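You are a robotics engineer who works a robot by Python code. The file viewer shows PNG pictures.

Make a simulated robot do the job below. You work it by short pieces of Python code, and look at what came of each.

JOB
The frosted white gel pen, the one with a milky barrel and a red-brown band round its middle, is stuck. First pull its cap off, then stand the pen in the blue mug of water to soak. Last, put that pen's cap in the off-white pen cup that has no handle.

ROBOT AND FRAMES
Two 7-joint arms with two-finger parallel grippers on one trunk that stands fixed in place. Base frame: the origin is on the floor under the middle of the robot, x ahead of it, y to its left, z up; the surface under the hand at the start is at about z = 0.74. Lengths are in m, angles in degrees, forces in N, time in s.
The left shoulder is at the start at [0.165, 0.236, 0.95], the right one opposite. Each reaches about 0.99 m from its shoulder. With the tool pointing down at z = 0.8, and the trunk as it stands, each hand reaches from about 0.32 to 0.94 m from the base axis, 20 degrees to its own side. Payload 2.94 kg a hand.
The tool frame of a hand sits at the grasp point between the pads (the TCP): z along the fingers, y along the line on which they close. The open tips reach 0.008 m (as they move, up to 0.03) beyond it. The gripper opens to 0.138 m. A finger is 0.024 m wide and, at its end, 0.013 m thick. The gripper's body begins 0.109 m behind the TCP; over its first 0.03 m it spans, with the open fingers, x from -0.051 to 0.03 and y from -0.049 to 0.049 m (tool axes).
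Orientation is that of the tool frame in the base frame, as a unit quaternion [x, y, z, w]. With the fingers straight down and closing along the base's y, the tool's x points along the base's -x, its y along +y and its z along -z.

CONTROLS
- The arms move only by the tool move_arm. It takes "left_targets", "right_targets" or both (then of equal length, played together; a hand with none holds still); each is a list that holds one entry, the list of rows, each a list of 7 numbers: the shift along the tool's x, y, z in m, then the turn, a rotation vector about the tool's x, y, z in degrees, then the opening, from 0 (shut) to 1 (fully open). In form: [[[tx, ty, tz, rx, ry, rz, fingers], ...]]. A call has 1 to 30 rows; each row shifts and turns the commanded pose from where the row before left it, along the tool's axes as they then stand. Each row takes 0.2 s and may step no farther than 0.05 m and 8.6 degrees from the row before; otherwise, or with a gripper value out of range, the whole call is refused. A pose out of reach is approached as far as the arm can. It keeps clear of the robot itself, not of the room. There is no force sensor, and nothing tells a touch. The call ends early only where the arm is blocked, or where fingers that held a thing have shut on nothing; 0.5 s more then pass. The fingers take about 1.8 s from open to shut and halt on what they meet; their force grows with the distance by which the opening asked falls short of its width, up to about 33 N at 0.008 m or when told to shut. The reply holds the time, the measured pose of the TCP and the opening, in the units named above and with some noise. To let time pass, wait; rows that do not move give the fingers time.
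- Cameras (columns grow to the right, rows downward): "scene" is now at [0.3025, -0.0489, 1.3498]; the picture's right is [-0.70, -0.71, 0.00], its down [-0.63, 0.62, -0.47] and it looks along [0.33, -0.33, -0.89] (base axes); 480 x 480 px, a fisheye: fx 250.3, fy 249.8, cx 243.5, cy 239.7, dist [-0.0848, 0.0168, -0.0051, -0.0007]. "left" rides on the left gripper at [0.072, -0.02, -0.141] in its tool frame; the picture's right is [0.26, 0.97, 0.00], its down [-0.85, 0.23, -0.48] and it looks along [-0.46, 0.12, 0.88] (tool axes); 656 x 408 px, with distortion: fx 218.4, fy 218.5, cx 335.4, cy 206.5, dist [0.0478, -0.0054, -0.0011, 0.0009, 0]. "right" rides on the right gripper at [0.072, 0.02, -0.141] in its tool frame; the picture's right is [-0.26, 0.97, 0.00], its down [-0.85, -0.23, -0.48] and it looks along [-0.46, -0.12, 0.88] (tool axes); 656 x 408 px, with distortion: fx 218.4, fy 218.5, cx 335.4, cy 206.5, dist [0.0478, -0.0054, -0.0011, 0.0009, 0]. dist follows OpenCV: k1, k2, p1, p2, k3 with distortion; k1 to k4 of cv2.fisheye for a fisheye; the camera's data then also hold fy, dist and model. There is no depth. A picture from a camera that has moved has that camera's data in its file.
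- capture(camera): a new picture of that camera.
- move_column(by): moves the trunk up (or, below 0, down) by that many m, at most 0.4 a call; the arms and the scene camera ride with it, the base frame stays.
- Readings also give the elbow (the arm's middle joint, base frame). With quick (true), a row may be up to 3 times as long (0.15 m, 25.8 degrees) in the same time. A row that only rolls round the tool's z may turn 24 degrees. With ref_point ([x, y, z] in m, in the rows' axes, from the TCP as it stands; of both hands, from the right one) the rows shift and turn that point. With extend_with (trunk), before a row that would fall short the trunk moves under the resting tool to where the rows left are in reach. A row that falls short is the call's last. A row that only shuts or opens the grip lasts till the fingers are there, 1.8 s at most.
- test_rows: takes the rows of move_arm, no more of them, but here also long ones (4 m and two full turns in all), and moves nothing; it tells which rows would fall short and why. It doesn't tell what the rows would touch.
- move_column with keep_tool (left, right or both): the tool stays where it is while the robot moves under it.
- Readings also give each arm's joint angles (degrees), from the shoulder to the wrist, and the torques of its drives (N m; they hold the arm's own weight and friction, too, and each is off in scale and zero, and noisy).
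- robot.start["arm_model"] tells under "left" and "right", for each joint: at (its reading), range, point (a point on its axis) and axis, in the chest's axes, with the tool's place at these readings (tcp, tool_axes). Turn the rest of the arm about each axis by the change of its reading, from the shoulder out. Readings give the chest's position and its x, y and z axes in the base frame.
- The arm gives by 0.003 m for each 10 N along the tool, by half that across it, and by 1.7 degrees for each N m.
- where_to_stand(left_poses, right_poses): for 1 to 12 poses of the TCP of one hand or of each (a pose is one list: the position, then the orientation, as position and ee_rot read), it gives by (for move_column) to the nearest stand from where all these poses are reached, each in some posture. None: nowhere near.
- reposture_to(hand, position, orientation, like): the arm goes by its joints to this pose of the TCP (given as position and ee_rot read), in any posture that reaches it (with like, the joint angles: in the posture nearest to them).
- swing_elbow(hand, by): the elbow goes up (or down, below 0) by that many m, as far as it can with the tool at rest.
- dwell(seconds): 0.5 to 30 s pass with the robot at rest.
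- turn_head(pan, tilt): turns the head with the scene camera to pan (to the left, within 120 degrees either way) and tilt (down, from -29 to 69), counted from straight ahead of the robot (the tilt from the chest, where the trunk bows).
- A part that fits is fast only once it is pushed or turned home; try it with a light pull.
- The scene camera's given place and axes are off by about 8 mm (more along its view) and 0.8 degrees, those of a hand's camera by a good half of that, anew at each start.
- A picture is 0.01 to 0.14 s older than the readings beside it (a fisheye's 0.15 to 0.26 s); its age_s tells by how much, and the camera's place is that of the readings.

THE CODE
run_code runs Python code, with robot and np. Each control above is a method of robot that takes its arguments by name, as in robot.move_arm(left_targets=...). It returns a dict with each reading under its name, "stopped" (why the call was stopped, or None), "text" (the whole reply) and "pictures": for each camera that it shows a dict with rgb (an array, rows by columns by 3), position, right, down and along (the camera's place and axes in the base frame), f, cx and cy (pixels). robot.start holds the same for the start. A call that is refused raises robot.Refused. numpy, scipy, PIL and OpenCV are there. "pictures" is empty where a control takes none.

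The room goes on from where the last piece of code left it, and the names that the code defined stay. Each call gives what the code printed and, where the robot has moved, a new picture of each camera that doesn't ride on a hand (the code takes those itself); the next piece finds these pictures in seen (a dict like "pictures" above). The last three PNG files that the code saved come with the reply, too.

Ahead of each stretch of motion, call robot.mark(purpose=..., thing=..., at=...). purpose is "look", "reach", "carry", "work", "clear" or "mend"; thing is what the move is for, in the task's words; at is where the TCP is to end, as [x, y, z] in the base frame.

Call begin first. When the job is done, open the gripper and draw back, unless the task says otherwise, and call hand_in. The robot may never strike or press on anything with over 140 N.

Request:
begin()

```text
The code runs in /workdir/runs/start0.
clock: 0.0
left_position: [0.4837, 0.3164, 1.0828]
left_ee_rot: [0.001, 1.0, 0.0, 0.0]
left_gripper_width: 0.1379
left_joint angles: [158.9, -6.6, 81.8, 108.4, 38.4, 115.2, 93.6]
left_joint torques: [12.51, 6.25, -9.89, -5.22, 1.29, -0.02, -0.1]
left_elbow: [0.3763, 0.0223, 1.1681]
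right_position: [0.3556, -0.4484, 1.0875]
right_ee_rot: [0.0, 1.0, 0.0, 0.0]
right_gripper_width: 0.1379
right_joint angles: [67.6, 146.4, -9.3, 107.5, 150.7, -114.4, 22.7]
right_joint torques: [-0.99, 7.09, 4.38, -8.4, -1.3, -0.13, 0.04]
right_elbow: [0.0417, -0.4899, 1.1741]
trunk travel left (down, up): [-0.093, 0.641]
chest position: [0.1248, -0.0001, 0.9229]
chest axes: [[0.9379, 0.0001, -0.3468], [0.0, 1.0, 0.0003], [0.3468, -0.0002, 0.9379]]
head pan, tilt: [-44.8, 62.3]
at 0 s; pictures: scene
```

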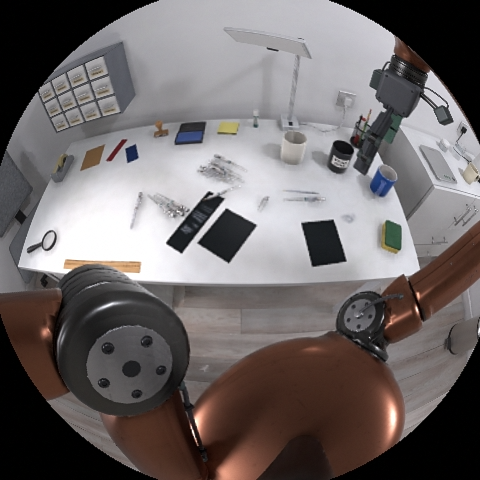

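```python
import cv2, json
from PIL import Image
print({k:(v if k not in('pictures',) else None) for k,v in robot.start.items()})
P={}
for c in ['scene','left','right']:
    r=robot.capture(camera=c)
    P[c]=r['pictures'][c]
    print(c,{k:v for k,v in P[c].items() if k!='rgb'})
def save(name,img,s=1):
    im=Image.fromarray(img)
    if s!=1: im=im.resize((int(im.width*s),int(im.height*s)),Image.BICUBIC)
    im.save(name)
save('scene.png',P['scene']['rgb'][80:300,0:480],3.5)
save('left.png',P['left']['rgb'],2)
save('right.png',P['right']['rgb'],2)
```

```text
{'stopped': None, 'text': 'clock: 0.0\nleft_position: [0.4837, 0.3164, 1.0828]\nleft_ee_rot: [0.001, 1.0, 0.0, 0.0]\nleft_gripper_width: 0.1379\nleft_joint angles: [158.9, -6.6, 81.8, 108.4, 38.4, 115.2, 93.6]\nleft_joint torques: [12.51, 6.25, -9.89, -5.22, 1.29, -0.02, -0.1]\nleft_elbow: [0.3763, 0.0223, 1.1681]\nright_position: [0.3556, -0.4484, 1.0875]\nright_ee_rot: [0.0, 1.0, 0.0, 0.0]\nright_gripper_width: 0.1379\nright_joint angles: [67.6, 146.4, -9.3, 107.5, 150.7, -114.4, 22.7]\nright_joint torques: [-0.99, 7.09, 4.38, -8.4, -1.3, -0.13, 0.04]\nright_elbow: [0.0417, -0.4899, 1.1741]\ntrunk travel left (down, up): [-0.093, 0.641]\nchest position: [0.1248, -0.0001, 0.9229]\nchest axes: [[0.9379, 0.0001, -0.3468], [0.0, 1.0, 0.0003], [0.3468, -0.0002, 0.9379]]\nhead pan, tilt: [-44.8, 62.3]', 'clock': 0.0, 'left_position': [0.4837, 0.3164, 1.0828], 'left_ee_rot': [0.001, 1.0, 0.0, 0.0], 'left_gripper_width': 0.1379, 'left_joint angles': [158.9, -6.6, 81.8, 108.4, 38.4, 115.2, 93.6], 'left_joint torques': [12.51, 6.25, -9.89, -5.22, 1.29, -0.02, -0.1], 'left_elbow': [0.3763, 0.0223, 1.1681], 'right_position': [0.3556, -0.4484, 1.0875], 'right_ee_rot': [0.0, 1.0, 0.0, 0.0], 'right_gripper_width': 0.1379, 'right_joint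 angles': [67.6, 146.4, -9.3, 107.5, 150.7, -114.4, 22.7], 'right_joint torques': [-0.99, 7.09, 4.38, -8.4, -1.3, -0.13, 0.04], 'right_elbow': [0.0417, -0.4899, 1.1741], 'trunk travel left (down, up)': [-0.093, 0.641], 'chest position': [0.1248, -0.0001, 0.9229], 'chest axes': [[0.9379, 0.0001, -0.3468], [0.0, 1.0, 0.0003], [0.3468, -0.0002, 0.9379]], 'head pan, tilt': [-44.8, 62.3], 'pictures': None, 'arm_model': {'left': {'at': [158.87, -6.63, 81.75, 108.44, 38.39, 115.16, 93.56], 'range': [[-66.0, 170.0], [-23.0, 147.0], [-147.0, 147.0], [2.0, 144.0], [-164.0, 164.0], [-115.0, 115.0], [-172.0, 172.0]], 'point': [[0.0196, 0.1752, 0.0], [0.0275, 0.2367, 0.0404], [0.0645, 0.165, 0.1185], [0.1512, 0.0213, 0.3223], [0.1507, 0.1094, 0.3962], [0.1898, 0.3177, 0.5172], [0.2089, 0.3177, 0.4656]], 'axis': [[0.0, -0.9554, -0.2953], [-0.9329, -0.1064, 0.3441], [-0.3295, 0.6378, -0.6961], [-0.9441, -0.2147, 0.2502], [0.0947, -0.9034, -0.4182], [-0.9361, 0.0621, -0.3462], [-0.3468, 0.0001, 0.9379]], 'slides': [False, False, False, False, False, False, False], 'tcp': [0.2789, 0.3177, 0.2761], 'tool_axes': [[-0.9379, 0.0, -0.3468], [0.0001, 1.0, -0.0001], [0.3468, -0.0001, -0.9379]]}, 'right': {'at': [67.59, 146.41, -9.26, 107.46, 150.72, -114.45, 22.72], 'range': [[-66.0, 170.0], [-23.0, 147.0], [-147.0, 147.0], [2.0, 144.0], [-164.0, 164.0], [-115.0, 115.0], [-172.0, 172.0]], 'point': [[0.0196, -0.1747, 0.0001], [0.0398, -0.2446, 0.013], [-0.0259, -0.3197, 0.0646], [-0.1636, -0.49, 0.2121], [-0.1054, -0.4698, 0.3093], [0.0697, -0.4474, 0.4777], [0.0888, -0.4475, 0.4261]], 'axis': [[-0.0002, -0.9553, 0.2958], [-0.381, -0.2734, -0.8832], [-0.5848, -0.6687, 0.4592], [-0.6456, 0.7264, 0.2357], [0.6441, 0.352, 0.6792], [0.3624, -0.9223, 0.1343], [0.3467, -0.0003, -0.938]], 'slides': [False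, False, False, False, False, False, False], 'tcp': [0.1588, -0.4475, 0.2366], 'tool_axes': [[-0.938, -0.0002, -0.3467], [-0.0001, 1.0, -0.0004], [0.3467, -0.0003, -0.938]]}}}
scene {'position': array([ 0.3025, -0.0489,  1.3498]), 'right': array([-7.046e-01, -7.096e-01,  1.000e-04]), 'down': array([-0.6282,  0.6238, -0.465 ]), 'along': array([ 0.3299, -0.3277, -0.8853]), 'f': 250.3, 'cx': 243.5, 'cy': 239.7, 'fy': 249.8, 'dist': array([-0.0848,  0.0168, -0.0051, -0.0007]), 'model': 'fisheye', 'age_s': 0.194}
left {'position': array([0.4106, 0.2982, 1.224 ]), 'right': array([-0.2624,  0.965 ,  0.0018]), 'down': array([0.8494, 0.2301, 0.4749]), 'along': array([ 0.4578,  0.1261, -0.8801]), 'f': 218.4, 'cx': 335.4, 'cy': 206.5, 'fy': 218.5, 'dist': array([ 0.0478, -0.0054, -0.0011,  0.0009,  0.    ]), 'model': 'radial', 'age_s': 0.098}
right {'position': array([ 0.2832, -0.4288,  1.2295]), 'right': array([0.2624, 0.9649, 0.0014]), 'down': array([ 0.8486, -0.2314,  0.4756]), 'along': array([ 0.4593, -0.1236, -0.8796]), 'f': 218.4, 'cx': 335.4, 'cy': 206.5, 'fy': 218.5, 'dist': array([ 0.0478, -0.0054, -0.0011,  0.0009,  0.    ]), 'model': 'radial', 'age_s': 0.091}
at 0 s; pictures: scene.png, left.png, right.png
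```

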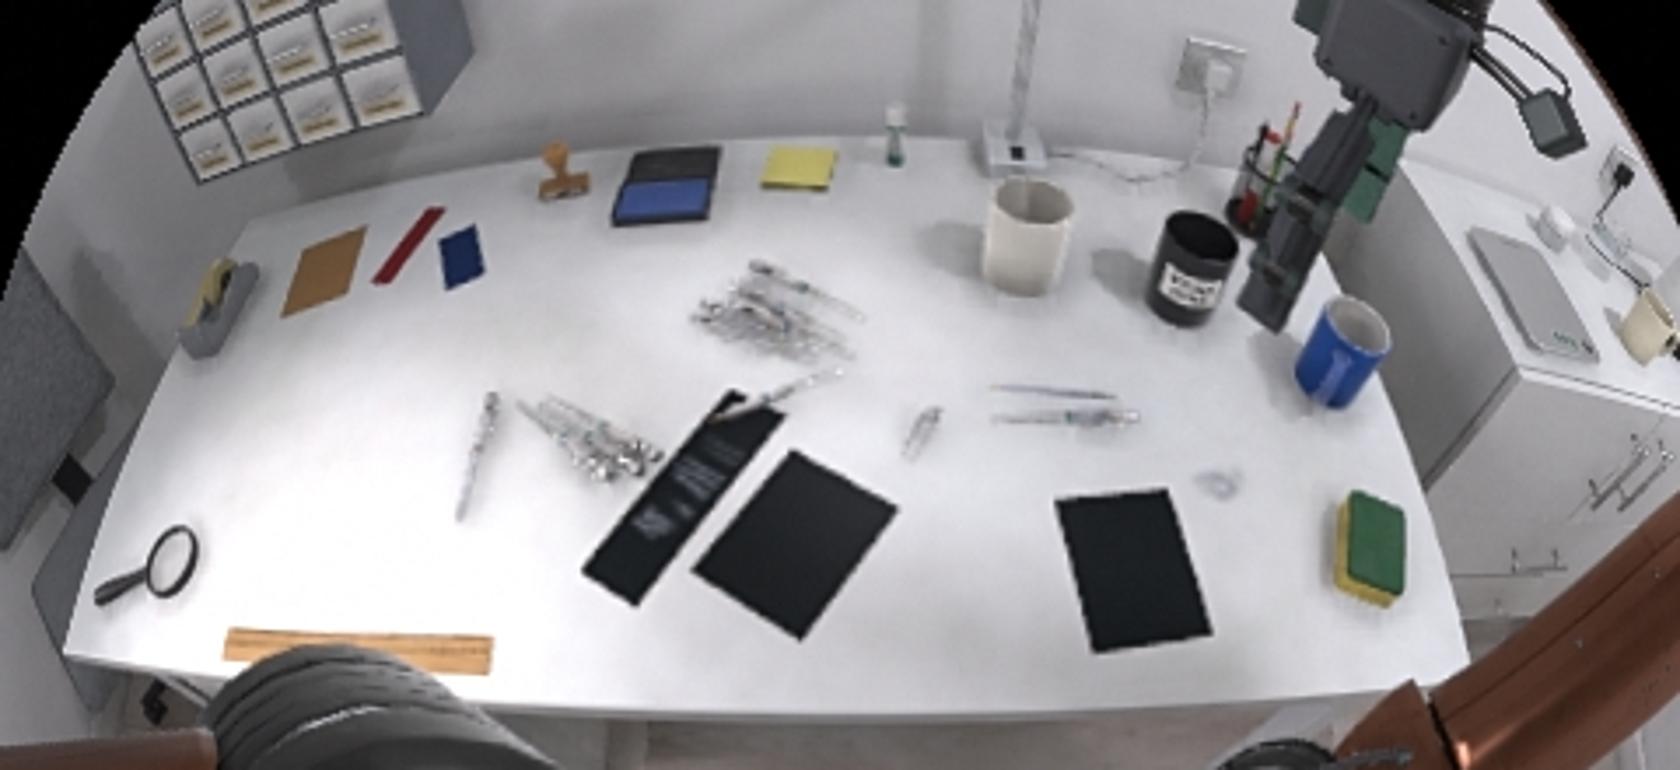

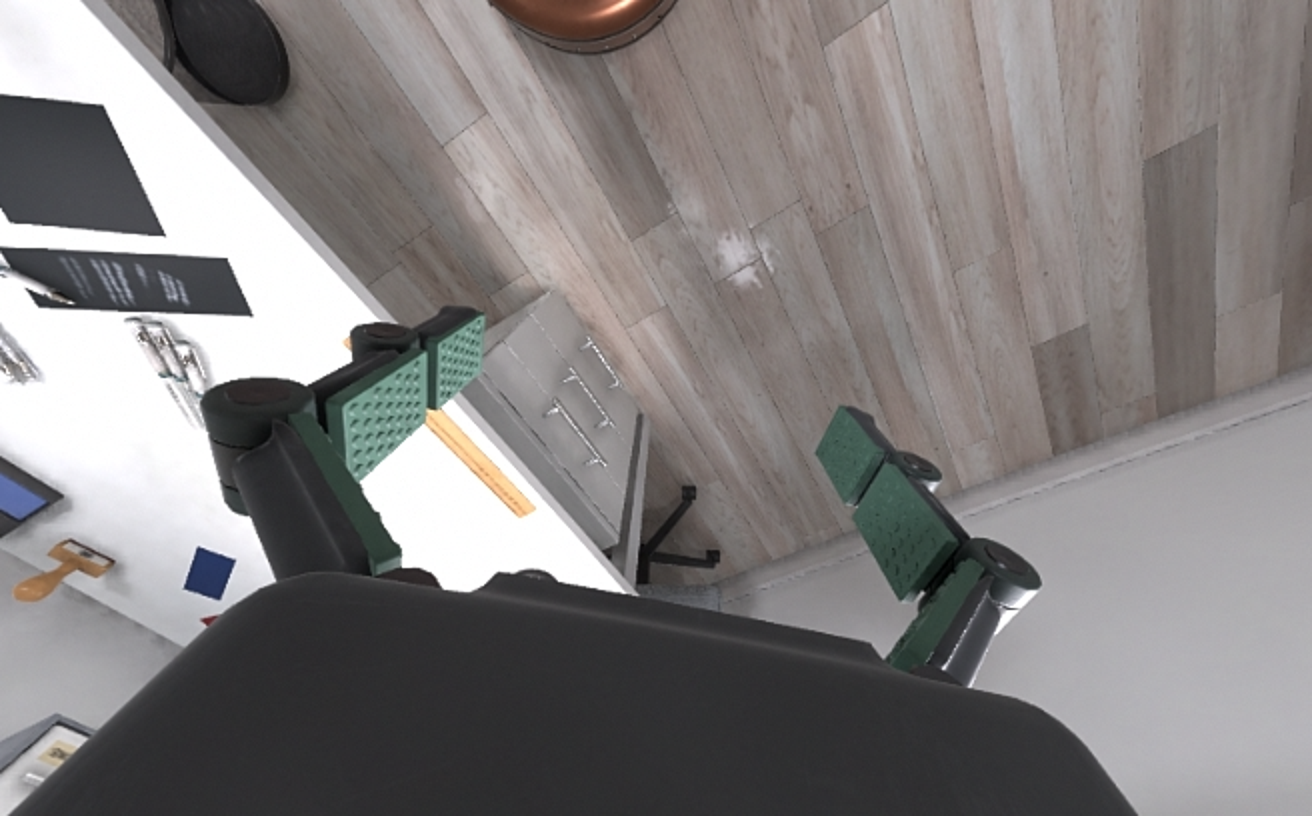

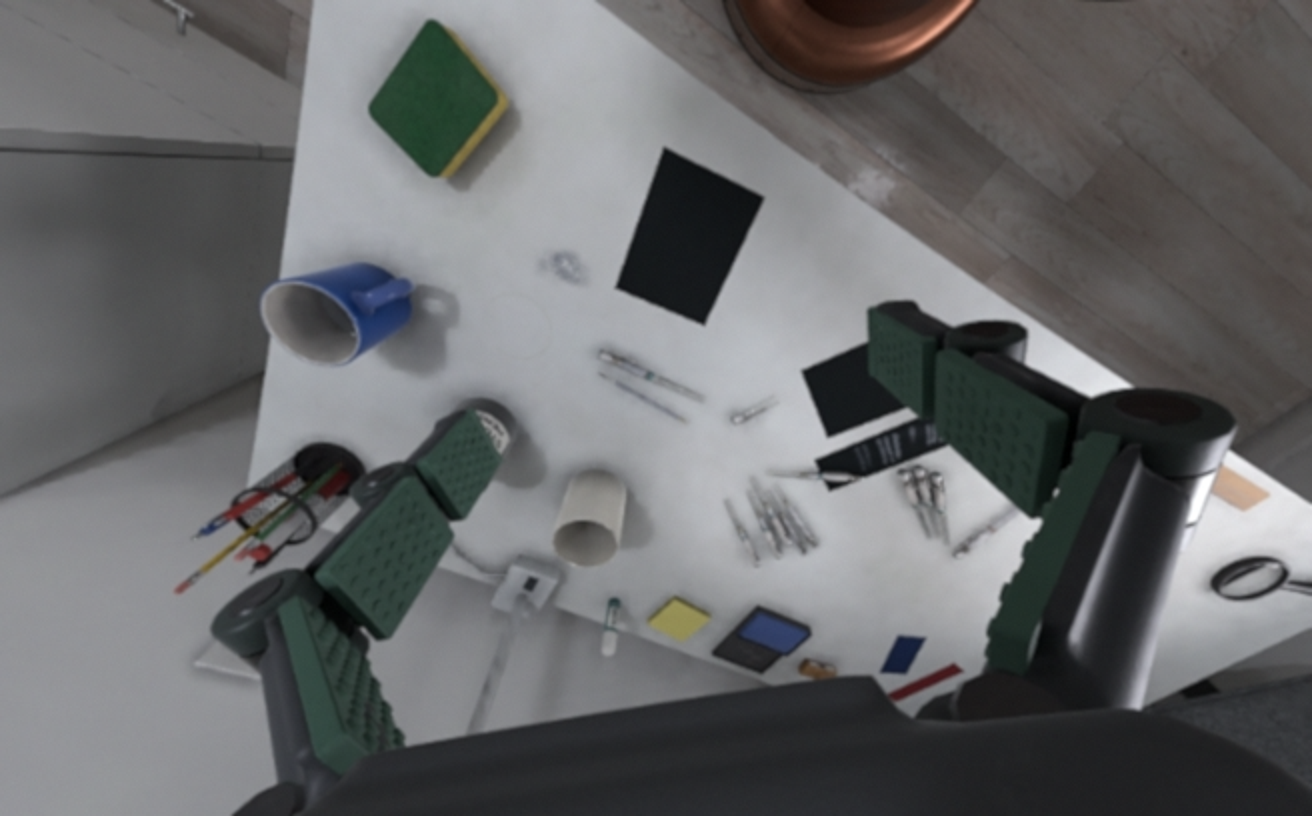

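```python
from scipy.spatial.transform import Rotation as Rot, Slerp
def camR(p): return np.stack([p['right'],p['down'],p['along']],1)
def Kof(p): return np.array([[p['f'],0,p['cx']],[0,p['fy'],p['cy']],[0,0,1.]])
def proj(p,X):
    X=np.atleast_2d(np.array(X,float)); Xc=(X-p['position'])@camR(p)
    if p['model']=='fisheye':
        r=np.hypot(Xc[:,0],Xc[:,1])+1e-12; th=np.arctan2(r,Xc[:,2]); k=p['dist']
        td=th*(1+k[0]*th**2+k[1]*th**4+k[2]*th**6+k[3]*th**8)
        return np.stack([p['f']*td*Xc[:,0]/r+p['cx'],p['fy']*td*Xc[:,1]/r+p['cy']],1)
    x=Xc[:,0]/Xc[:,2]; y=Xc[:,1]/Xc[:,2]; r2=x*x+y*y; k1,k2,p1,p2,k3=p['dist']
    f=1+k1*r2+k2*r2**2+k3*r2**3
    xd=x*f+2*p1*x*y+p2*(r2+2*x*x); yd=y*f+p1*(r2+2*y*y)+2*p2*x*y
    o=np.stack([p['f']*xd+p['cx'],p['fy']*yd+p['cy']],1); o[(Xc[:,2]<=0)|(r2>6)]=-1e4
    return o
def ray(p,uv):
    uv=np.array(uv,float).reshape(1,1,2)
    if p['model']=='fisheye': n=cv2.fisheye.undistortPoints(uv,Kof(p),np.array(p['dist'],float))[0,0]
    else: n=cv2.undistortPointsIter(uv,Kof(p),np.array(p['dist'],float),None,None,(3,100,1e-10))[0,0]
    d=camR(p)@np.array([n[0],n[1],1]); return d/np.linalg.norm(d)
def onz(p,uv,z):
    d=ray(p,uv); return p['position']+d*(z-p['position'][2])/d[2]
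def tri(obs):
    A=np.zeros((3,3));b=np.zeros(3)
    for p,uv in obs:
        d=ray(p,uv);M=np.eye(3)-np.outer(d,d);A+=M;b+=M@p['position']
    X=np.linalg.solve(A,b)
    return X,[float(np.linalg.norm(np.cross(X-p['position'],ray(p,uv)))) for p,uv in obs]
def ortho(p,x0,x1,y0,y1,z=0.74,res=0.001,grid=0.05):
    xs=np.arange(x1,x0,-res); ys=np.arange(y1,y0,-res)
    X,Y=np.meshgrid(xs,ys,indexing='ij')
    uv=proj(p,np.stack([X.ravel(),Y.ravel(),np.full(X.size,z)],1)).astype(np.float32)
    im=cv2.remap(p['rgb'],uv[:,0].reshape(X.shape),uv[:,1].reshape(X.shape),cv2.INTER_CUBIC)
    if grid:
        for gx in np.arange(np.ceil(x0/grid)*grid,x1,grid):
            r=int(round((x1-gx)/res)); cv2.putText(im,'%.2f'%gx,(2,r),0,0.4,(255,0,0),1)
            for gy in np.arange(np.ceil(y0/grid)*grid,y1,grid):
                c=int(round((y1-gy)/res)); cv2.circle(im,(c,r),1,(255,0,0),-1)
        for gy in np.arange(np.ceil(y0/grid)*grid,y1,grid):
            c=int(round((y1-gy)/res)); cv2.putText(im,'%.2f'%gy,(c-15,12),0,0.4,(255,0,0),1)
    return im
def cap(c,n=1):
    ps=[robot.capture(camera=c)['pictures'][c] for _ in range(n)]
    p=dict(ps[-1]); p['rgb']=np.mean([q['rgb'].astype(float) for q in ps],0).round().astype(np.uint8)
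    for k in ['position','right','down','along']: p[k]=np.mean([q[k] for q in ps],0)
    return p
np.set_printoptions(precision=4,suppress=True)
S0=cap('scene',4);R0=cap('right',4);L0=P['left']
save('o1.png',ortho(S0,0.0,1.2,-0.9,0.5,res=0.0011,grid=0.1))
save('o2.png',ortho(R0,0.0,1.2,-0.9,0.5,res=0.0011,grid=0.1))
save('z.png',S0['rgb'][140:240,115:335],7)
```

```text
at 0 s; pictures: o1.png, o2.png, z.png
```

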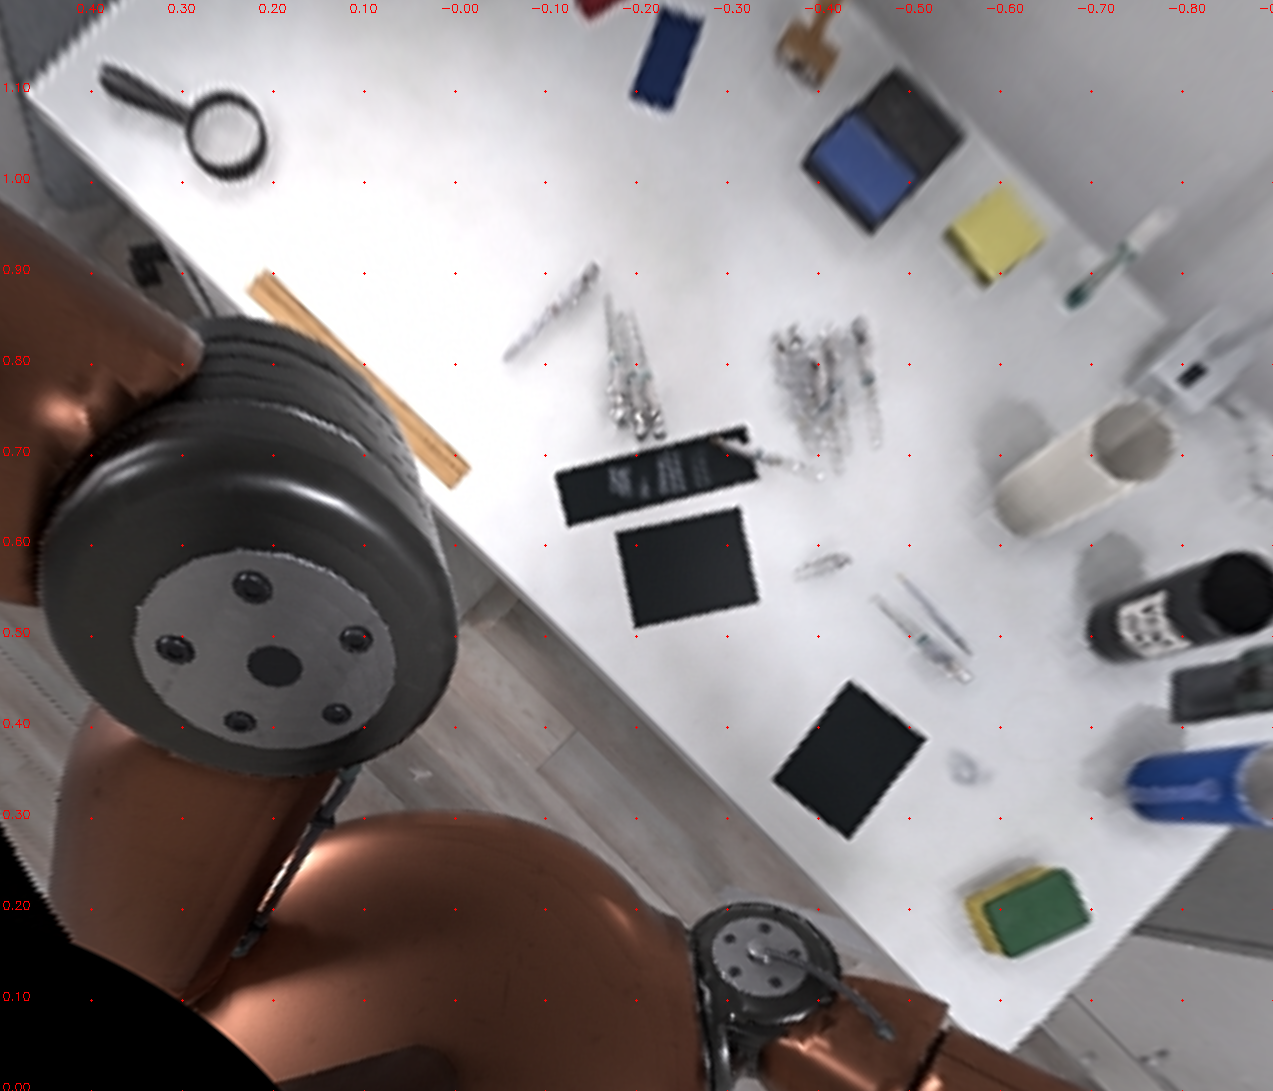

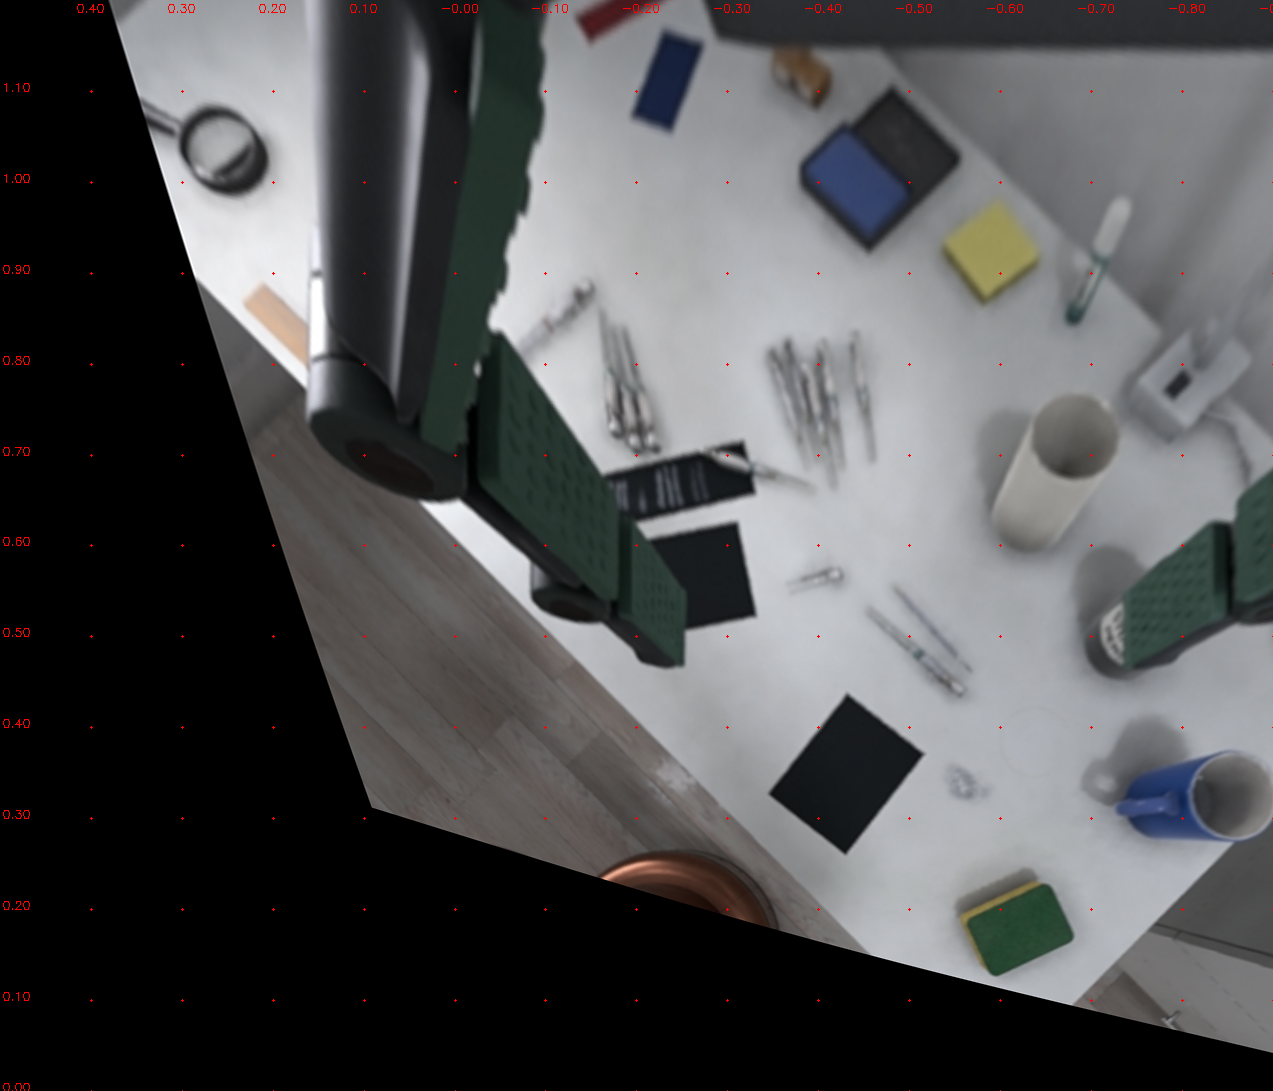

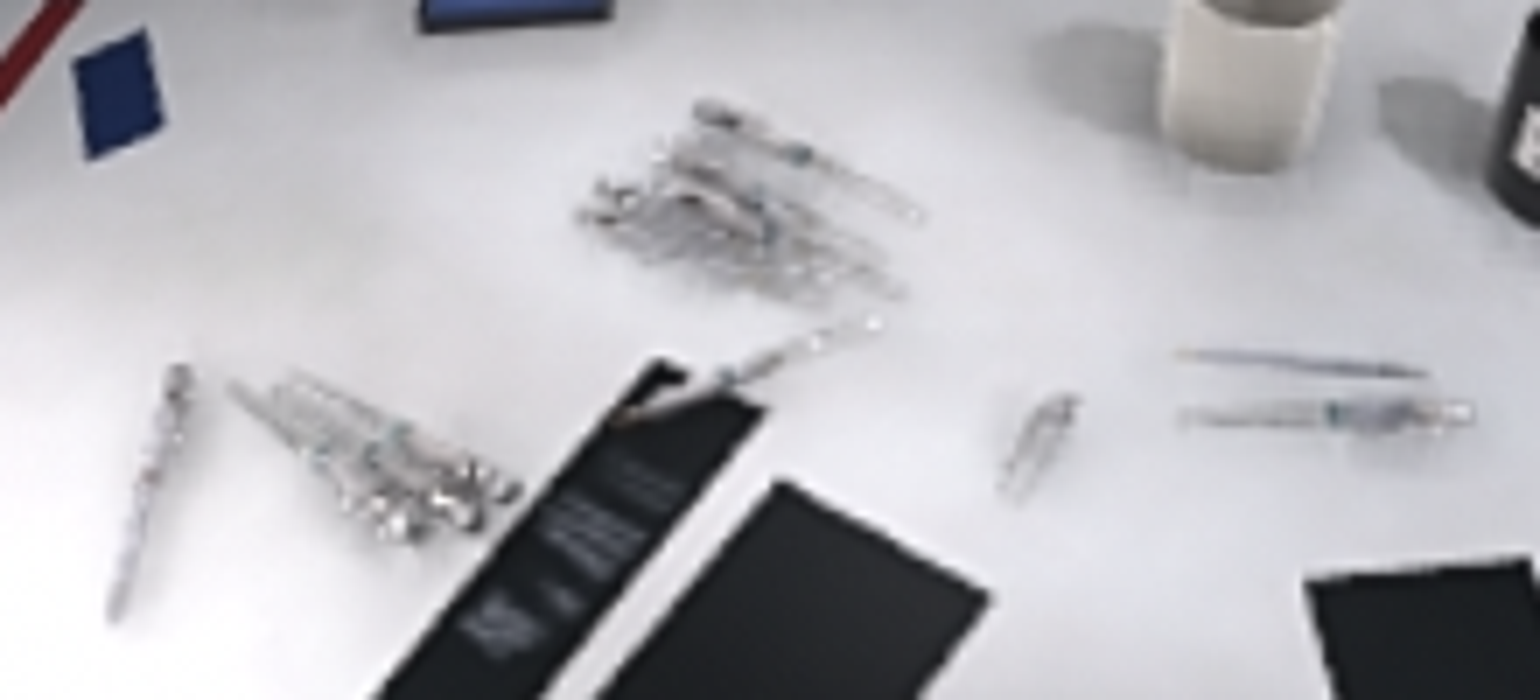

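```python
def zoom(p,u0,v0,u1,v1,s=8,name='z.png',step=10,gain=None,marks=None):
    im=p['rgb'][v0:v1,u0:u1]
    if gain is not None:
        lo,hi=gain; im=np.clip((im.astype(float)-lo)*255/(hi-lo),0,255).astype(np.uint8)
    im=cv2.resize(im,None,fx=s,fy=s,interpolation=cv2.INTER_CUBIC)
    for u in range((u0//step+1)*step,u1,step):
        c=int((u-u0+0.5)*s); cv2.line(im,(c,0),(c,6),(255,0,0)); cv2.putText(im,str(u),(c-12,18),0,0.4,(255,0,0))
        for v in range((v0//step+1)*step,v1,step): cv2.circle(im,(c,int((v-v0+.5)*s)),1,(255,0,0),-1)
    for v in range((v0//step+1)*step,v1,step):
        r=int((v-v0+0.5)*s); cv2.putText(im,str(v),(0,r+4),0,0.4,(255,0,0))
    if marks is not None:
        for u,v in marks: cv2.circle(im,(int((u-u0+.5)*s),int((v-v0+.5)*s)),2,(0,255,0),-1)
    save(name,im)
zoom(S0,270,120,410,210,9,'a.png')
zoom(R0,120,115,330,300,6,'b.png')
AM=robot.start['arm_model']
def fk(side,q,st,full=False):
    m=AM[side]; Rm=np.eye(3); t=np.zeros(3); pts=[];axs=[]
    for i in range(7):
        a=np.array(m['axis'][i]);a/=np.linalg.norm(a);p=np.array(m['point'][i])
        pts.append(Rm@p+t);axs.append(Rm@a)
        Ri=Rot.from_rotvec(a*np.radians(q[i]-m['at'][i])).as_matrix()
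        t=t+Rm@(p-Ri@p); Rm=Rm@Ri
    C=np.array(st['chest axes']).T; c=np.array(st['chest position'])
    pos=C@(Rm@np.array(m['tcp'])+t)+c; Rt=C@Rm@np.array(m['tool_axes']).T
    if full: return pos,Rt,np.array([C@p+c for p in pts]),np.array([C@a for a in axs])
    return pos,Rt
ST=robot.start
for s in ['left','right']:
    print(*fk(s,ST[s+'_joint angles'],ST,True),sep='\n')
```

```text
[0.4823 0.3174 1.0853]
[[-0.9999  0.0001 -0.    ]
 [ 0.      1.     -0.001 ]
 [ 0.     -0.0009 -0.9999]]
[[0.1432 0.1751 0.9162]
 [0.1646 0.2366 0.9513]
 [0.2264 0.1649 1.0118]
 [0.3783 0.0213 1.173 ]
 [0.4035 0.1094 1.2424]
 [0.4823 0.3176 1.3423]
 [0.4824 0.3176 1.2873]]
[[-0.1024 -0.9553 -0.2772]
 [-0.756  -0.1064  0.6458]
 [-0.5503  0.6376 -0.539 ]
 [-0.7988 -0.2141  0.5622]
 [-0.0569 -0.9034 -0.425 ]
 [-0.998   0.0628 -0.0001]
 [ 0.      0.001   1.    ]]
[ 0.356  -0.4477  1.0893]
[[-1.     -0.0005 -0.0001]
 [-0.0005  1.      0.    ]
 [ 0.0001  0.     -1.    ]]
[[ 0.1432 -0.1748  0.9161]
 [ 0.1666 -0.2447  0.9212]
 [ 0.1229 -0.3198  0.9924]
 [ 0.0449 -0.4902  1.1784]
 [ 0.1333 -0.47    1.2493]
 [ 0.356  -0.4477  1.3463]
 [ 0.356  -0.4477  1.2913]]
[[ 0.1024 -0.9553  0.2772]
 [-0.6635 -0.2733 -0.6964]
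 [-0.3892 -0.669   0.6332]
 [-0.5234  0.7262  0.4456]
 [ 0.84    0.3519  0.413 ]
 [ 0.3864 -0.9223 -0.    ]
 [-0.0001  0.     -1.    ]]
at 0 s; pictures: a.png, b.png
```

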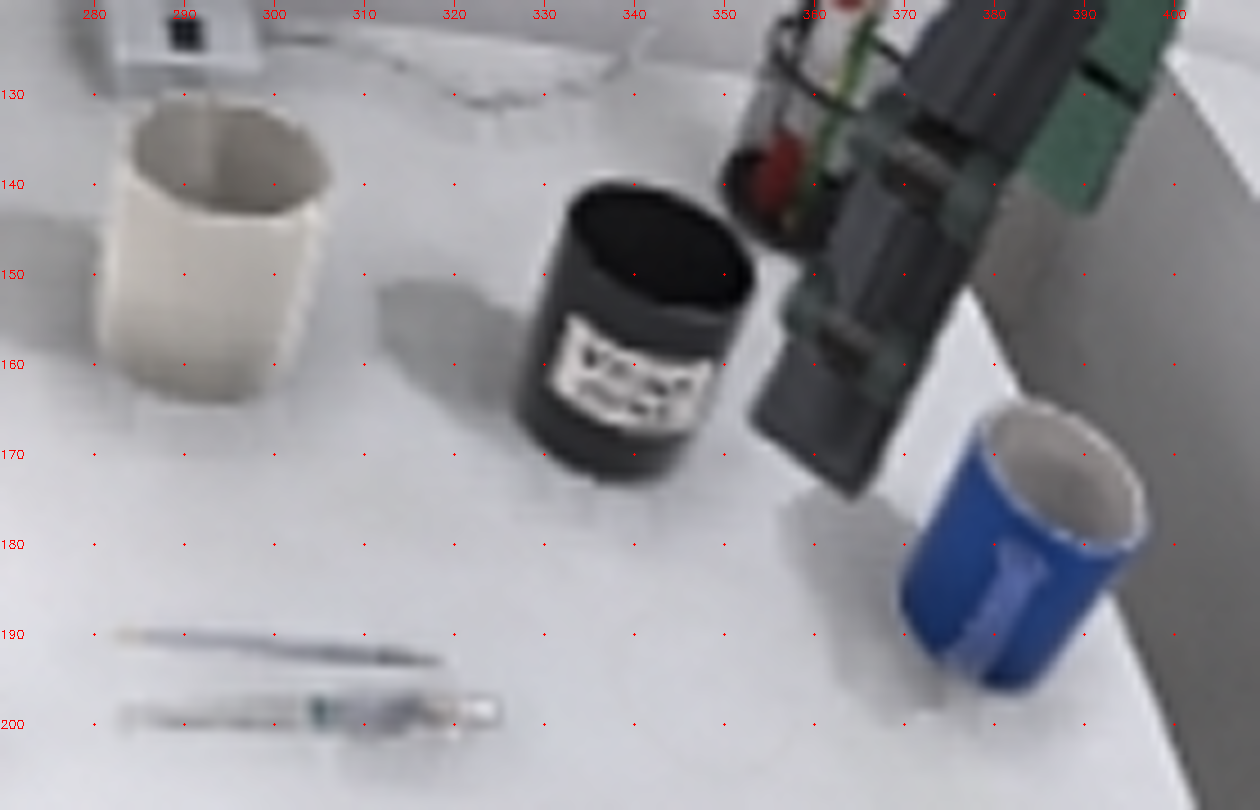

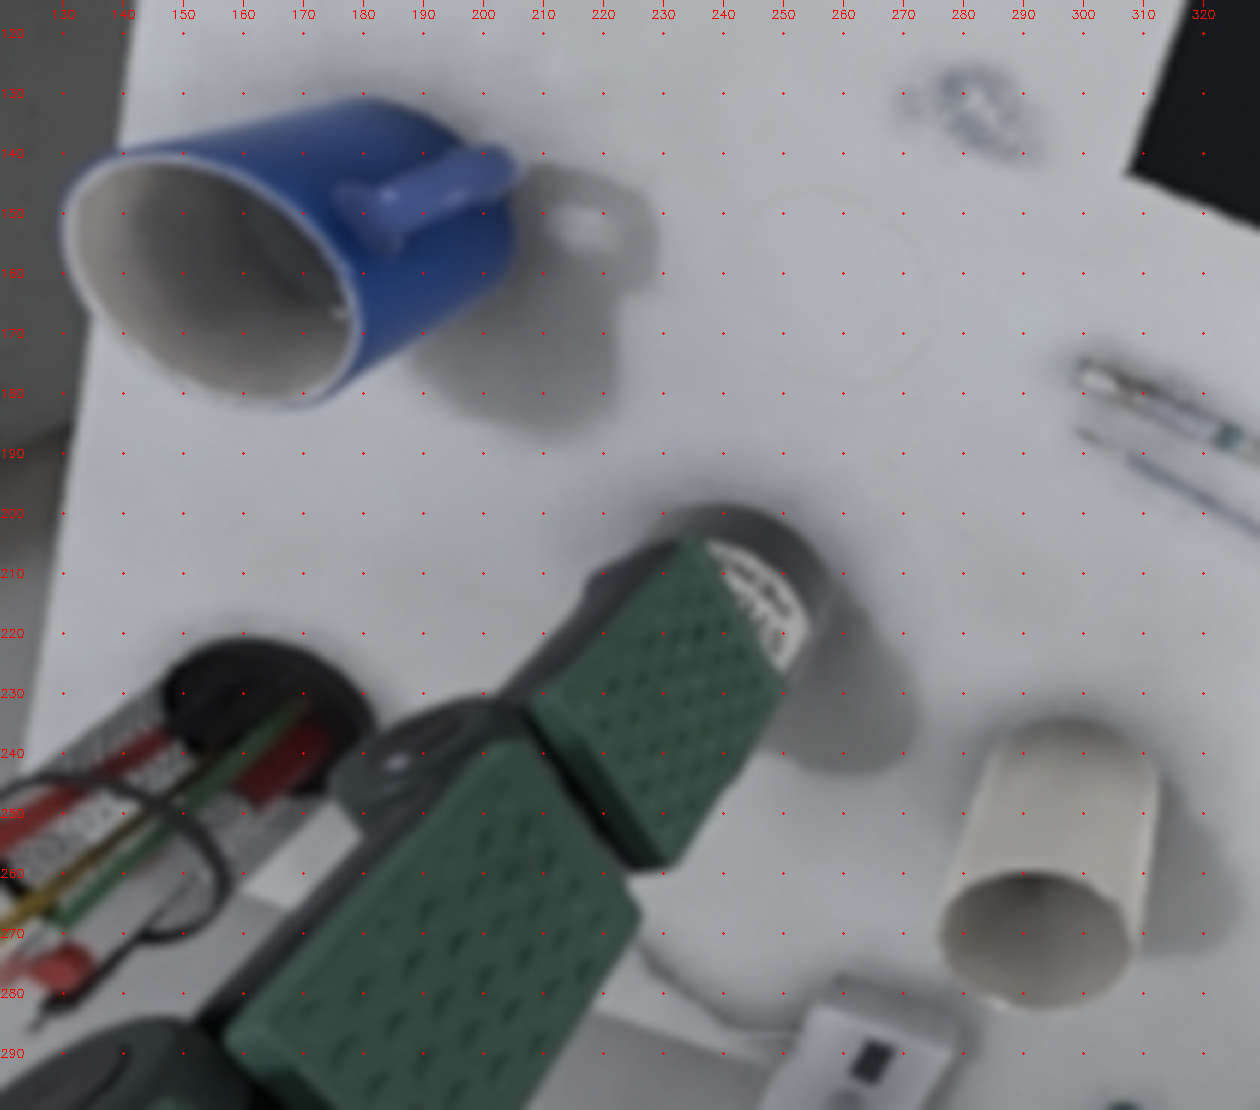

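```python
from scipy.optimize import least_squares
print('cup top',tri([(S0,(295.2,137)),(R0,(292.3,271.3))]))
print('mug top',tri([(S0,(387.3,172.5)),(R0,(155,161.5))]))
def fitcyl(p,top,bot,x0,zt=0.74):
    def f(v):
        return [np.hypot(*(onz(p,u,v[2])[:2]-v[:2]))-v[3] for u in top]+[np.hypot(*(onz(p,u,zt)[:2]-v[:2]))-v[3]+0.002 for u in bot]
    r=least_squares(f,x0);return r.x,np.abs(r.fun).max()
print('mug',fitcyl(R0,[(129.5,153),(146,139.8),(165,146),(180,168),(166,182.3),(146,176)],[(182,131),(195,136.5),(205,153)],[.33,-.78,.84,.04]))
print('cup',fitcyl(R0,[(275.5,270),(291,258.7),(309.5,271),(294,283.5)],[(297,234.5),(288,237),(308,238.3)],[.63,-.63,.84,.04]))
print('mugS',fitcyl(S0,[(377.6,168.5),(383,163.6),(397,176),(391,181.5),(382,177)],[(381,196.5),(374,193),(369.7,187)],[.33,-.78,.84,.04]))
print('cupS',fitcyl(S0,[(283.5,136.5),(294,130.3),(307,138.5),(297,144)],[(292,164.3),(283,161.5),(299,162.5)],[.63,-.63,.84,.04]))
def mkR(z,xh):
    z=np.array(z,float);z/=np.linalg.norm(z);x=np.array(xh,float);x=x-z*(x@z);x/=np.linalg.norm(x)
    return np.stack([x,np.cross(z,x),z],1)
def pose7(p,R): return [float(v) for v in list(p)+list(Rot.from_matrix(R).as_quat())]
def dirv(az,el): az,el=np.radians([az,el]); return np.array([np.cos(az)*np.cos(el),np.sin(az)*np.cos(el),np.sin(el)])
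for el in [0,-10,-20,-30]:
  for back in [0,0.03,0.06,0.1]:
    z=dirv(-62,el); p=np.array([.635,-.63,.88])-dirv(-62,0)*back
    try: r=robot.where_to_stand(left_poses=[pose7(p,mkR(z,[0,0,1]))]); print(el,back,r['text'][:200])
    except Exception as e: print(e)
```

```text
cup top (array([ 0.647 , -0.6389,  0.8285]), [0.0052614905573632005, 0.005261490557363271])
mug top (array([ 0.325 , -0.786 ,  0.8222]), [0.00870188575604682, 0.008701885756046895])
mug (array([ 0.3162, -0.7742,  0.8337,  0.0395]), np.float64(0.0010689862606584402))
cup (array([ 0.6323, -0.6309,  0.838 ,  0.0406]), np.float64(0.001260981513019772))
mugS (array([ 0.333 , -0.7802,  0.828 ,  0.0426]), np.float64(0.0018645224741407618))
cupS (array([ 0.6471, -0.6316,  0.8396,  0.0395]), np.float64(0.0022981975970237586))
0 0 by: None
0 0.03 by: None
0 0.06 by: 0.0
0 0.1 by: 0.0
-10 0 by: None
-10 0.03 by: None
-10 0.06 by: 0.0
-10 0.1 by: 0.0
-20 0 by: None
-20 0.03 by: None
-20 0.06 by: 0.0
-20 0.1 by: 0.0
-30 0 by: None
-30 0.03 by: None
-30 0.06 by: None
-30 0.1 by: 0.0
at 0 s; pictures: scene
```

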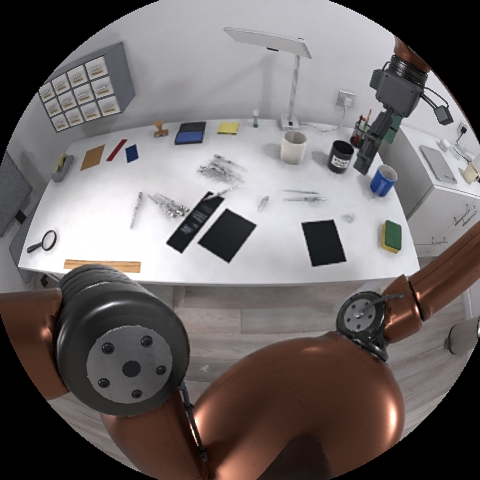

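```python
def Rq(q): return Rot.from_quat(q).as_matrix()
def meas(st,s): return np.array(st[s+'_position'],float),Rq(st[s+'_ee_rot'])
CMD={s:meas(ST,s) for s in ['left','right']}
GR={'left':1.0,'right':1.0}
def rows_from(p0,R0,poses,gs):
    rows=[]
    for (p,R),g in zip(poses,gs):
        t=R0.T@(p-p0); rv=np.degrees(Rot.from_matrix(R0.T@R).as_rotvec())
        rows.append([float(v) for v in list(t)+list(rv)+[g]]); p0,R0=p,R
    return rows
def test(**kw):
    a={s+'_targets':[rows_from(*CMD[s],[(np.array(p,float),R) for p,R in w],[GR[s]]*len(w))] for s,w in kw.items()}
    try:
        r=robot.test_rows(**a); print(r['text']); return r
    except robot.Refused as e: print('REFUSED',e)
RA=mkR([0,0,-1],dirv(135,0))
RB=mkR(dirv(10,-50),dirv(-80,0))
RC=mkR(dirv(-80,-20),[0,0,1])
r=test(right=[([.81,-.07,.86],RA),([.81,-.07,.772],RA),([.80,-.07,.86],RA),([.65,-.15,.93],RB),([.55,-.55,1.0],mkR(dirv(-40,-30),[0,-.6,1])),([.32,-.775,1.0],RC),([.32,-.775,.87],RC)])
print(r.keys())
RL=mkR(dirv(-80,0),[0,0,1])
r=test(left=[([.61,.05,.93],RL),([.61,-.58,.9],mkR(dirv(-70,-10),[0,0,1]))])
RL=mkR(dirv(-80,0),[-1,0,0])
r=test(left=[([.61,.05,.93],RL),([.61,-.58,.9],mkR(dirv(-70,-10),[-1,0,0]))])
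```

```text
right hand would fall short: row 1, 2, 3, 4 (row 1: joint 2 at its end (1 is at the shoulder); short by 0.232 m and 17.0 degrees; another posture of the arm reaches the last pose; with extend_with the robot looks for a place from which the rows are in reach)
dict_keys(['stopped', 'text', 'right hand would fall short', 'pictures'])
left hand would fall short: row 1, 2 (row 1: joint 1, 6 at its end (1 is at the shoulder); short by 0.284 m and 108.0 degrees; another posture of the arm reaches the last pose; with extend_with the robot looks for a place from which the rows are in reach)
left hand would fall short: row 1, 2 (row 1: joint 1, 6 at its end (1 is at the shoulder); short by 0.258 m and 71.0 degrees; another posture of the arm reaches the last pose; with extend_with the robot looks for a place from which the rows are in reach)
at 0 s; pictures: scene
```

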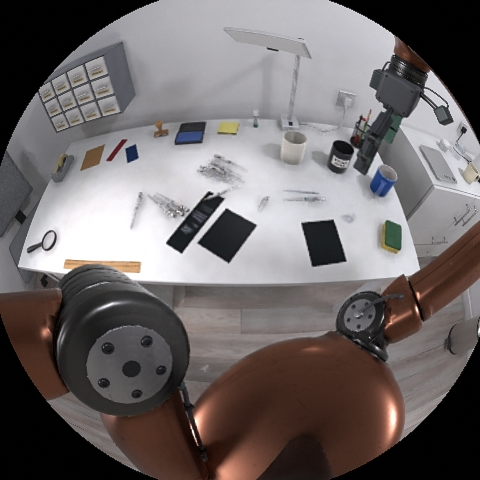

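```python
for s in AM:
    U,_,Vt=np.linalg.svd(np.array(AM[s]['tool_axes'])); AM[s]['tool_axes']=(U@Vt).tolist()
def rod(a,t):
    K=np.array([[0,-a[2],a[1]],[a[2],0,-a[0]],[-a[1],a[0],0]]);return np.eye(3)+np.sin(t)*K+(1-np.cos(t))*K@K
AX={s:np.array([np.array(a)/np.linalg.norm(a) for a in AM[s]['axis']]) for s in AM}
PT={s:np.array(AM[s]['point']) for s in AM}
def fk(side,q,st,full=False):
    m=AM[side]; U,_,Vt=np.linalg.svd(np.array(st['chest axes']).T); Rm=U@Vt; t=np.array(st['chest position']); pts=[];axs=[]
    for i in range(7):
        a=AX[side][i];p=PT[side][i]
        pts.append(Rm@p+t);axs.append(Rm@a)
        Ri=rod(a,np.radians(q[i]-m['at'][i]))
        t=t+Rm@(p-Ri@p); Rm=Rm@Ri
    pos=Rm@np.array(m['tcp'])+t; Rt=Rm@np.array(m['tool_axes']).T
    if full: return pos,Rt,np.array(pts),np.array(axs)
    return pos,Rt
RG=np.array(AM['left']['range']); MID=RG.mean(1); HW=(RG[:,1]-RG[:,0])/2
def ik(side,p,R,q0,st=None,it=60,null=0.05):
    st=st or ST; q=np.array(q0,float)
    for k in range(it):
        pos,Rt,pts,axs=fk(side,q,st,True)
        e=np.r_[np.array(p)-pos,0.3*Rot.from_matrix(R@Rt.T).as_rotvec()]
        J=np.r_[np.cross(axs,pos-pts).T,0.3*axs.T]
        Ji=J.T@np.linalg.inv(J@J.T+1e-4*np.eye(6))
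        dq=Ji@e
        if k<it-8: dq+=(np.eye(7)-Ji@J)@(-null*((q-MID)/HW)**5*3)
        dq=np.degrees(dq); m=np.abs(dq).max()
        if m>20: dq*=20/m
        q=np.clip(q+dq,RG[:,0],RG[:,1])
    return q,np.linalg.norm(e),pts[3]
rng=np.random.default_rng(0)
def fam(side,p,R,n=30):
    out=[]
    for i in range(n):
        q,e,el=ik(side,p,R,rng.uniform(RG[:,0],RG[:,1]))
        if e<1e-3: out.append((q,el))
    out.sort(key=lambda a:(np.sign(a[0][5]),a[0][0]))
    for q,el in out: print(np.round(q).astype(int),el.round(2),'dq',np.abs(q-np.array(ST[side+'_joint angles'])).max().round())
print('A');fam('right',[.81,-.07,.86],RA)
print('B');fam('right',[.65,-.15,.93],RB)
print('C');fam('right',[.32,-.775,.95],RC)
print('L');fam('left',[.63,-.03,.93],mkR(dirv(-80,0),[0,0,1]))
```

```text
A
[ 125  -10   76   38  -64 -114   47] [ 0.49 -0.04  0.99] dq 215.0
[125  39 -80  63 107 -98  97] [ 0.53 -0.28  1.06] dq 107.0
[ 132   -9  101   37  -86 -107   45] [ 0.48 -0.04  1.02] dq 236.0
[ 133   -9  102   37  -87 -106   45] [ 0.48 -0.04  1.02] dq 238.0
[ 121   35  -72   37  -86  104 -105] [ 0.54 -0.26  1.03] dq 236.0
[ 123   36  -82   38  -77  101 -106] [ 0.53 -0.26  1.04] dq 228.0
[ 125   36  -86   38  -73   99 -106] [ 0.53 -0.26  1.05] dq 224.0
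[ 125   36  -88   38  -72   99 -106] [ 0.53 -0.26  1.05] dq 223.0
[ 126   36  -89   38  -71   99 -106] [ 0.53 -0.26  1.05] dq 221.0
[ 128   37  -97   39  -63   96 -107] [ 0.52 -0.26  1.07] dq 214.0
[ 135  -12  106   64   84  105 -159] [ 0.47 -0.02  1.03] dq 219.0
[ 141   -9  120   63   73   98 -158] [ 0.46 -0.03  1.06] dq 212.0
B
[-44 135  93 132  82 -73 -14] [ 0.34 -0.51  1.1 ] dq 111.0
[111  79 -57 139  79 -87 -12] [ 0.4  -0.52  1.04] dq 71.0
[112  79 -57 139  79 -87 -11] [ 0.4  -0.52  1.04] dq 71.0
[112  79 -58 139  79 -86 -11] [ 0.4  -0.52  1.04] dq 71.0
[112  79 -58 139  79 -86 -11] [ 0.4  -0.52  1.04] dq 71.0
[113  80 -59 139  80 -85 -11] [ 0.4  -0.52  1.05] dq 71.0
[115  80 -62 139  80 -84 -11] [ 0.4  -0.52  1.05] dq 71.0
[124  82 -72 140  80 -79 -10] [ 0.38 -0.52  1.08] dq 70.0
[124  82 -73 140  80 -79 -10] [ 0.38 -0.52  1.08] dq 70.0
[129  83 -78 140  81 -77 -10] [ 0.37 -0.52  1.09] dq 70.0
[-30 137  78 110 -86  66 145] [ 0.33 -0.49  1.13] dq 237.0
[-29 137  77 110 -85  65 145] [ 0.33 -0.49  1.14] dq 236.0
[-18 139  64 110 -81  60 144] [ 0.31 -0.48  1.16] dq 232.0
[ 105   73  -43  117 -101   93  147] [ 0.43 -0.5   1.01] dq 251.0
[111  76 -52 117 -98  88 148] [ 0.42 -0.51  1.04] dq 249.0
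[120  79 -64 117 -95  82 149] [ 0.4  -0.51  1.07] dq 246.0
C
[ -37   62   71  139   23 -102 -104] [-0.03 -0.58  0.87] dq 128.0
[ -37   62   71  139   23 -102 -104] [-0.03 -0.58  0.87] dq 128.0
[ -37   62   71  139   23 -102 -104] [-0.03 -0.58  0.87] dq 128.0
[ -37   62   71  139   23 -103 -104] [-0.03 -0.58  0.87] dq 128.0
[ -36   62   71  139   23 -103 -105] [-0.03 -0.58  0.87] dq 128.0
[ -35   62   71  139   22 -103 -106] [-0.03 -0.58  0.86] dq 128.0
[ 84  34  70 128 -44 -88 141] [ 0.5  -0.38  0.82] dq 195.0
[119  31  82 128 -51 -63 113] [ 0.53 -0.3   1.02] dq 202.0
[124  31  84 128 -51 -60 108] [ 0.53 -0.29  1.05] dq 202.0
[134  31  87 128 -50 -53 100] [ 0.5  -0.28  1.11] dq 201.0
[ -44   64   95  128 -143   98   62] [-0.05 -0.58  0.92] dq 294.0
[ -44   64   95  128 -143   99   62] [-0.05 -0.58  0.92] dq 294.0
[ 88  32  91 142 150  87 -61] [ 0.51 -0.37  0.83] dq 201.0
[100  30  95 142 149  78 -71] [ 0.53 -0.33  0.9 ] dq 192.0
L
[ -40  147   58  103 -119  -39   50] [0.39 0.45 1.11] dq 199.0
[ 54  20   0 130  81 -68 168] [0.4  0.32 0.64] dq 184.0
[ 55  13   5 130  78 -77 166] [0.4  0.28 0.63] dq 192.0
[ 55  11   6 130  78 -78 166] [0.4  0.27 0.63] dq 194.0
[ 82  74 -48 129 133 -10 142] [0.41 0.53 0.92] dq 130.0
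[ 82  74 -48 129 134 -10 141] [0.41 0.53 0.92] dq 130.0
[ 82  74 -48 129 134 -10 141] [0.41 0.53 0.92] dq 130.0
[ 118   77  -92  114 -140  -23   62] [0.41 0.51 1.05] dq 178.0
[ 123   76 -100  113 -133  -27   56] [0.42 0.5  1.06] dq 182.0
[ 56  23   0 108 -88  66 -35] [0.41 0.34 0.65] dq 128.0
[ 56  25  -1 108 -87  64 -35] [0.41 0.35 0.65] dq 128.0
[ 56  21   2 108 -90  68 -35] [0.41 0.32 0.65] dq 128.0
[ 56  20   2 108 -90  69 -35] [0.41 0.32 0.65] dq 129.0
[ 61  51 -27 110 -60  34 -46] [0.42 0.47 0.76] dq 140.0
[ 63  55 -31 110 -55  31 -50] [0.42 0.49 0.78] dq 143.0
[ 64  57 -35 111 -50  28 -54] [0.42 0.49 0.79] dq 147.0
[ 72  67 -52 117 -18  16 -81] [0.41 0.52 0.86] dq 175.0
[ 76  70 -57 120  -4  14 -94] [0.41 0.53 0.88] dq 188.0
[ 76  70 -58 120  -1  13 -97] [0.41 0.53 0.88] dq 191.0
[  79   72  -61  123   10   12 -108] [0.41 0.53 0.89] dq 201.0
at 0 s; pictures: none, as the robot has not moved
```

```python
def interp(p0,R0,p1,R1,n):
    p0=np.array(p0,float);p1=np.array(p1,float);rv=Rot.from_matrix(R0.T@R1).as_rotvec()
    return [(p0+(p1-p0)*t,R0@Rot.from_rotvec(rv*t).as_matrix()) for t in np.linspace(0,1,n+1)[1:]]
def follow(side,q,way,n=10,verbose=True):
    p0,R0=fk(side,q,ST); worst=0
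    for p,R in way:
        mm=1e3;ee=0
        for pp,RR in interp(p0,R0,p,R,n):
            q,e,el=ik(side,pp,RR,q,it=16); ee=max(ee,e); mm=min(mm,(HW-np.abs(q-MID)).min())
        if verbose: print('  ',np.round(q).astype(int),el.round(2),'err %.3f margin %.0f turn %.0f'%(ee,mm,np.degrees(Rot.from_matrix(R0.T@R).magnitude())))
        p0,R0=p,R
    return q
qA=np.array([125,39,-80,63,107,-98,97.])
RB=mkR(dirv(-20,-50),dirv(-110,0))
qB=follow('right',qA,[([.81,-.07,.86],RA),([.74,-.12,.93],RB)])
for az in [-40,-60,-80,-100,-120,-135,-150,-165]:
    print(az); RC=mkR(dirv(az,-20),[0,0,1])
    follow('right',qB,[([.62,-.55,1.0],mkR(dirv((az-20)/2,-35),np.array([0,0,1])+dirv((az-20)/2-90,0))),([.32,-.775,1.0],RC),([.32,-.775,.87],RC)])
```

```text
[127  39 -83  63 109 -96  97] [ 0.52 -0.28  1.07] err 0.000 margin 18 turn 0
   [136  60 -90 118  79 -90  15] [ 0.46 -0.4   1.13] err 0.000 margin 17 turn 119
-40
   [110 124 -69 134  67 -75 -57] [ 0.13 -0.6   1.05] err 0.000 margin 7 turn 36
   [ 166  147  -84  144   63  -87 -161] [ 0.07 -0.59  0.87] err 0.304 margin 0 turn 49
   [  85  147 -126  144   15   13 -111] [-0.01 -0.53  1.08] err 0.528 margin 0 turn 0
-60
   [112 118 -71 134  63 -87 -47] [ 0.17 -0.6   1.05] err 0.000 margin 8 turn 33
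   [ 144  147  -92  144   42  -83 -128] [ 0.02 -0.58  0.92] err 0.233 margin 0 turn 47
   [  50  147 -106  138  -33  -37   -8] [ 0.07 -0.5   1.18] err 0.324 margin 0 turn 0
-80
   [117 112 -76 132  61 -99 -39] [ 0.21 -0.6   1.05] err 0.000 margin 10 turn 32
   [120 147 -91 141  35 -92 -97] [-0.01 -0.56  1.  ] err 0.115 margin 0 turn 47
   [  77  147 -103  144   16  -69  -52] [ 0.02 -0.53  1.12] err 0.137 margin 0 turn 0
-100
   [ 124  106  -83  129   61 -109  -31] [ 0.25 -0.59  1.06] err 0.000 margin 5 turn 34
   [ 83 147 -73 135  51 -99 -68] [ 0.01 -0.53  1.12] err 0.016 margin 0 turn 49
   [ 67 144 -85 140  41 -90 -44] [ 0.06 -0.53  1.14] err 0.009 margin 0 turn 0
-120
   [ 133  100  -93  125   63 -115  -22] [ 0.28 -0.57  1.07] err 0.009 margin 0 turn 39
   [  49  145  -52  123   72 -103  -52] [ 0.1  -0.5   1.19] err 0.110 margin 0 turn 53
   [ 37 139 -55 129  69 -96 -33] [ 0.16 -0.52  1.17] err 0.000 margin 2 turn 0
-135
   [ 143   96 -106  121   67 -115  -15] [ 0.29 -0.56  1.09] err 0.027 margin 0 turn 44
   [  34  142  -41  111   84 -110  -47] [ 0.16 -0.5   1.19] err 0.215 margin 0 turn 57
   [ 17 138 -38 116  86 -99 -31] [ 0.22 -0.51  1.17] err 0.000 margin 4 turn 0
-150
   [ 152   91 -119  117   72 -115   -8] [ 0.31 -0.54  1.12] err 0.032 margin 0 turn 49
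   [ 130  112 -104   97   56 -115  -53] [ 0.21 -0.6   1.04] err 0.280 margin 0 turn 61
   [  -1  138  -25  101  101 -102  -31] [ 0.27 -0.51  1.16] err 0.262 margin 0 turn 0
-165
   [ 158   86 -128  111   78 -115   -2] [ 0.32 -0.52  1.14] err 0.027 margin 0 turn 55
   [ 167  102 -147   77   71 -115  -44] [ 0.25 -0.58  1.08] err 0.268 margin 0 turn 66
   [ 119  108 -117   87   81 -115  -27] [ 0.23 -0.6   1.03] err 0.247 margin 0 turn 0
at 0 s; pictures: none, as the robot has not moved
```

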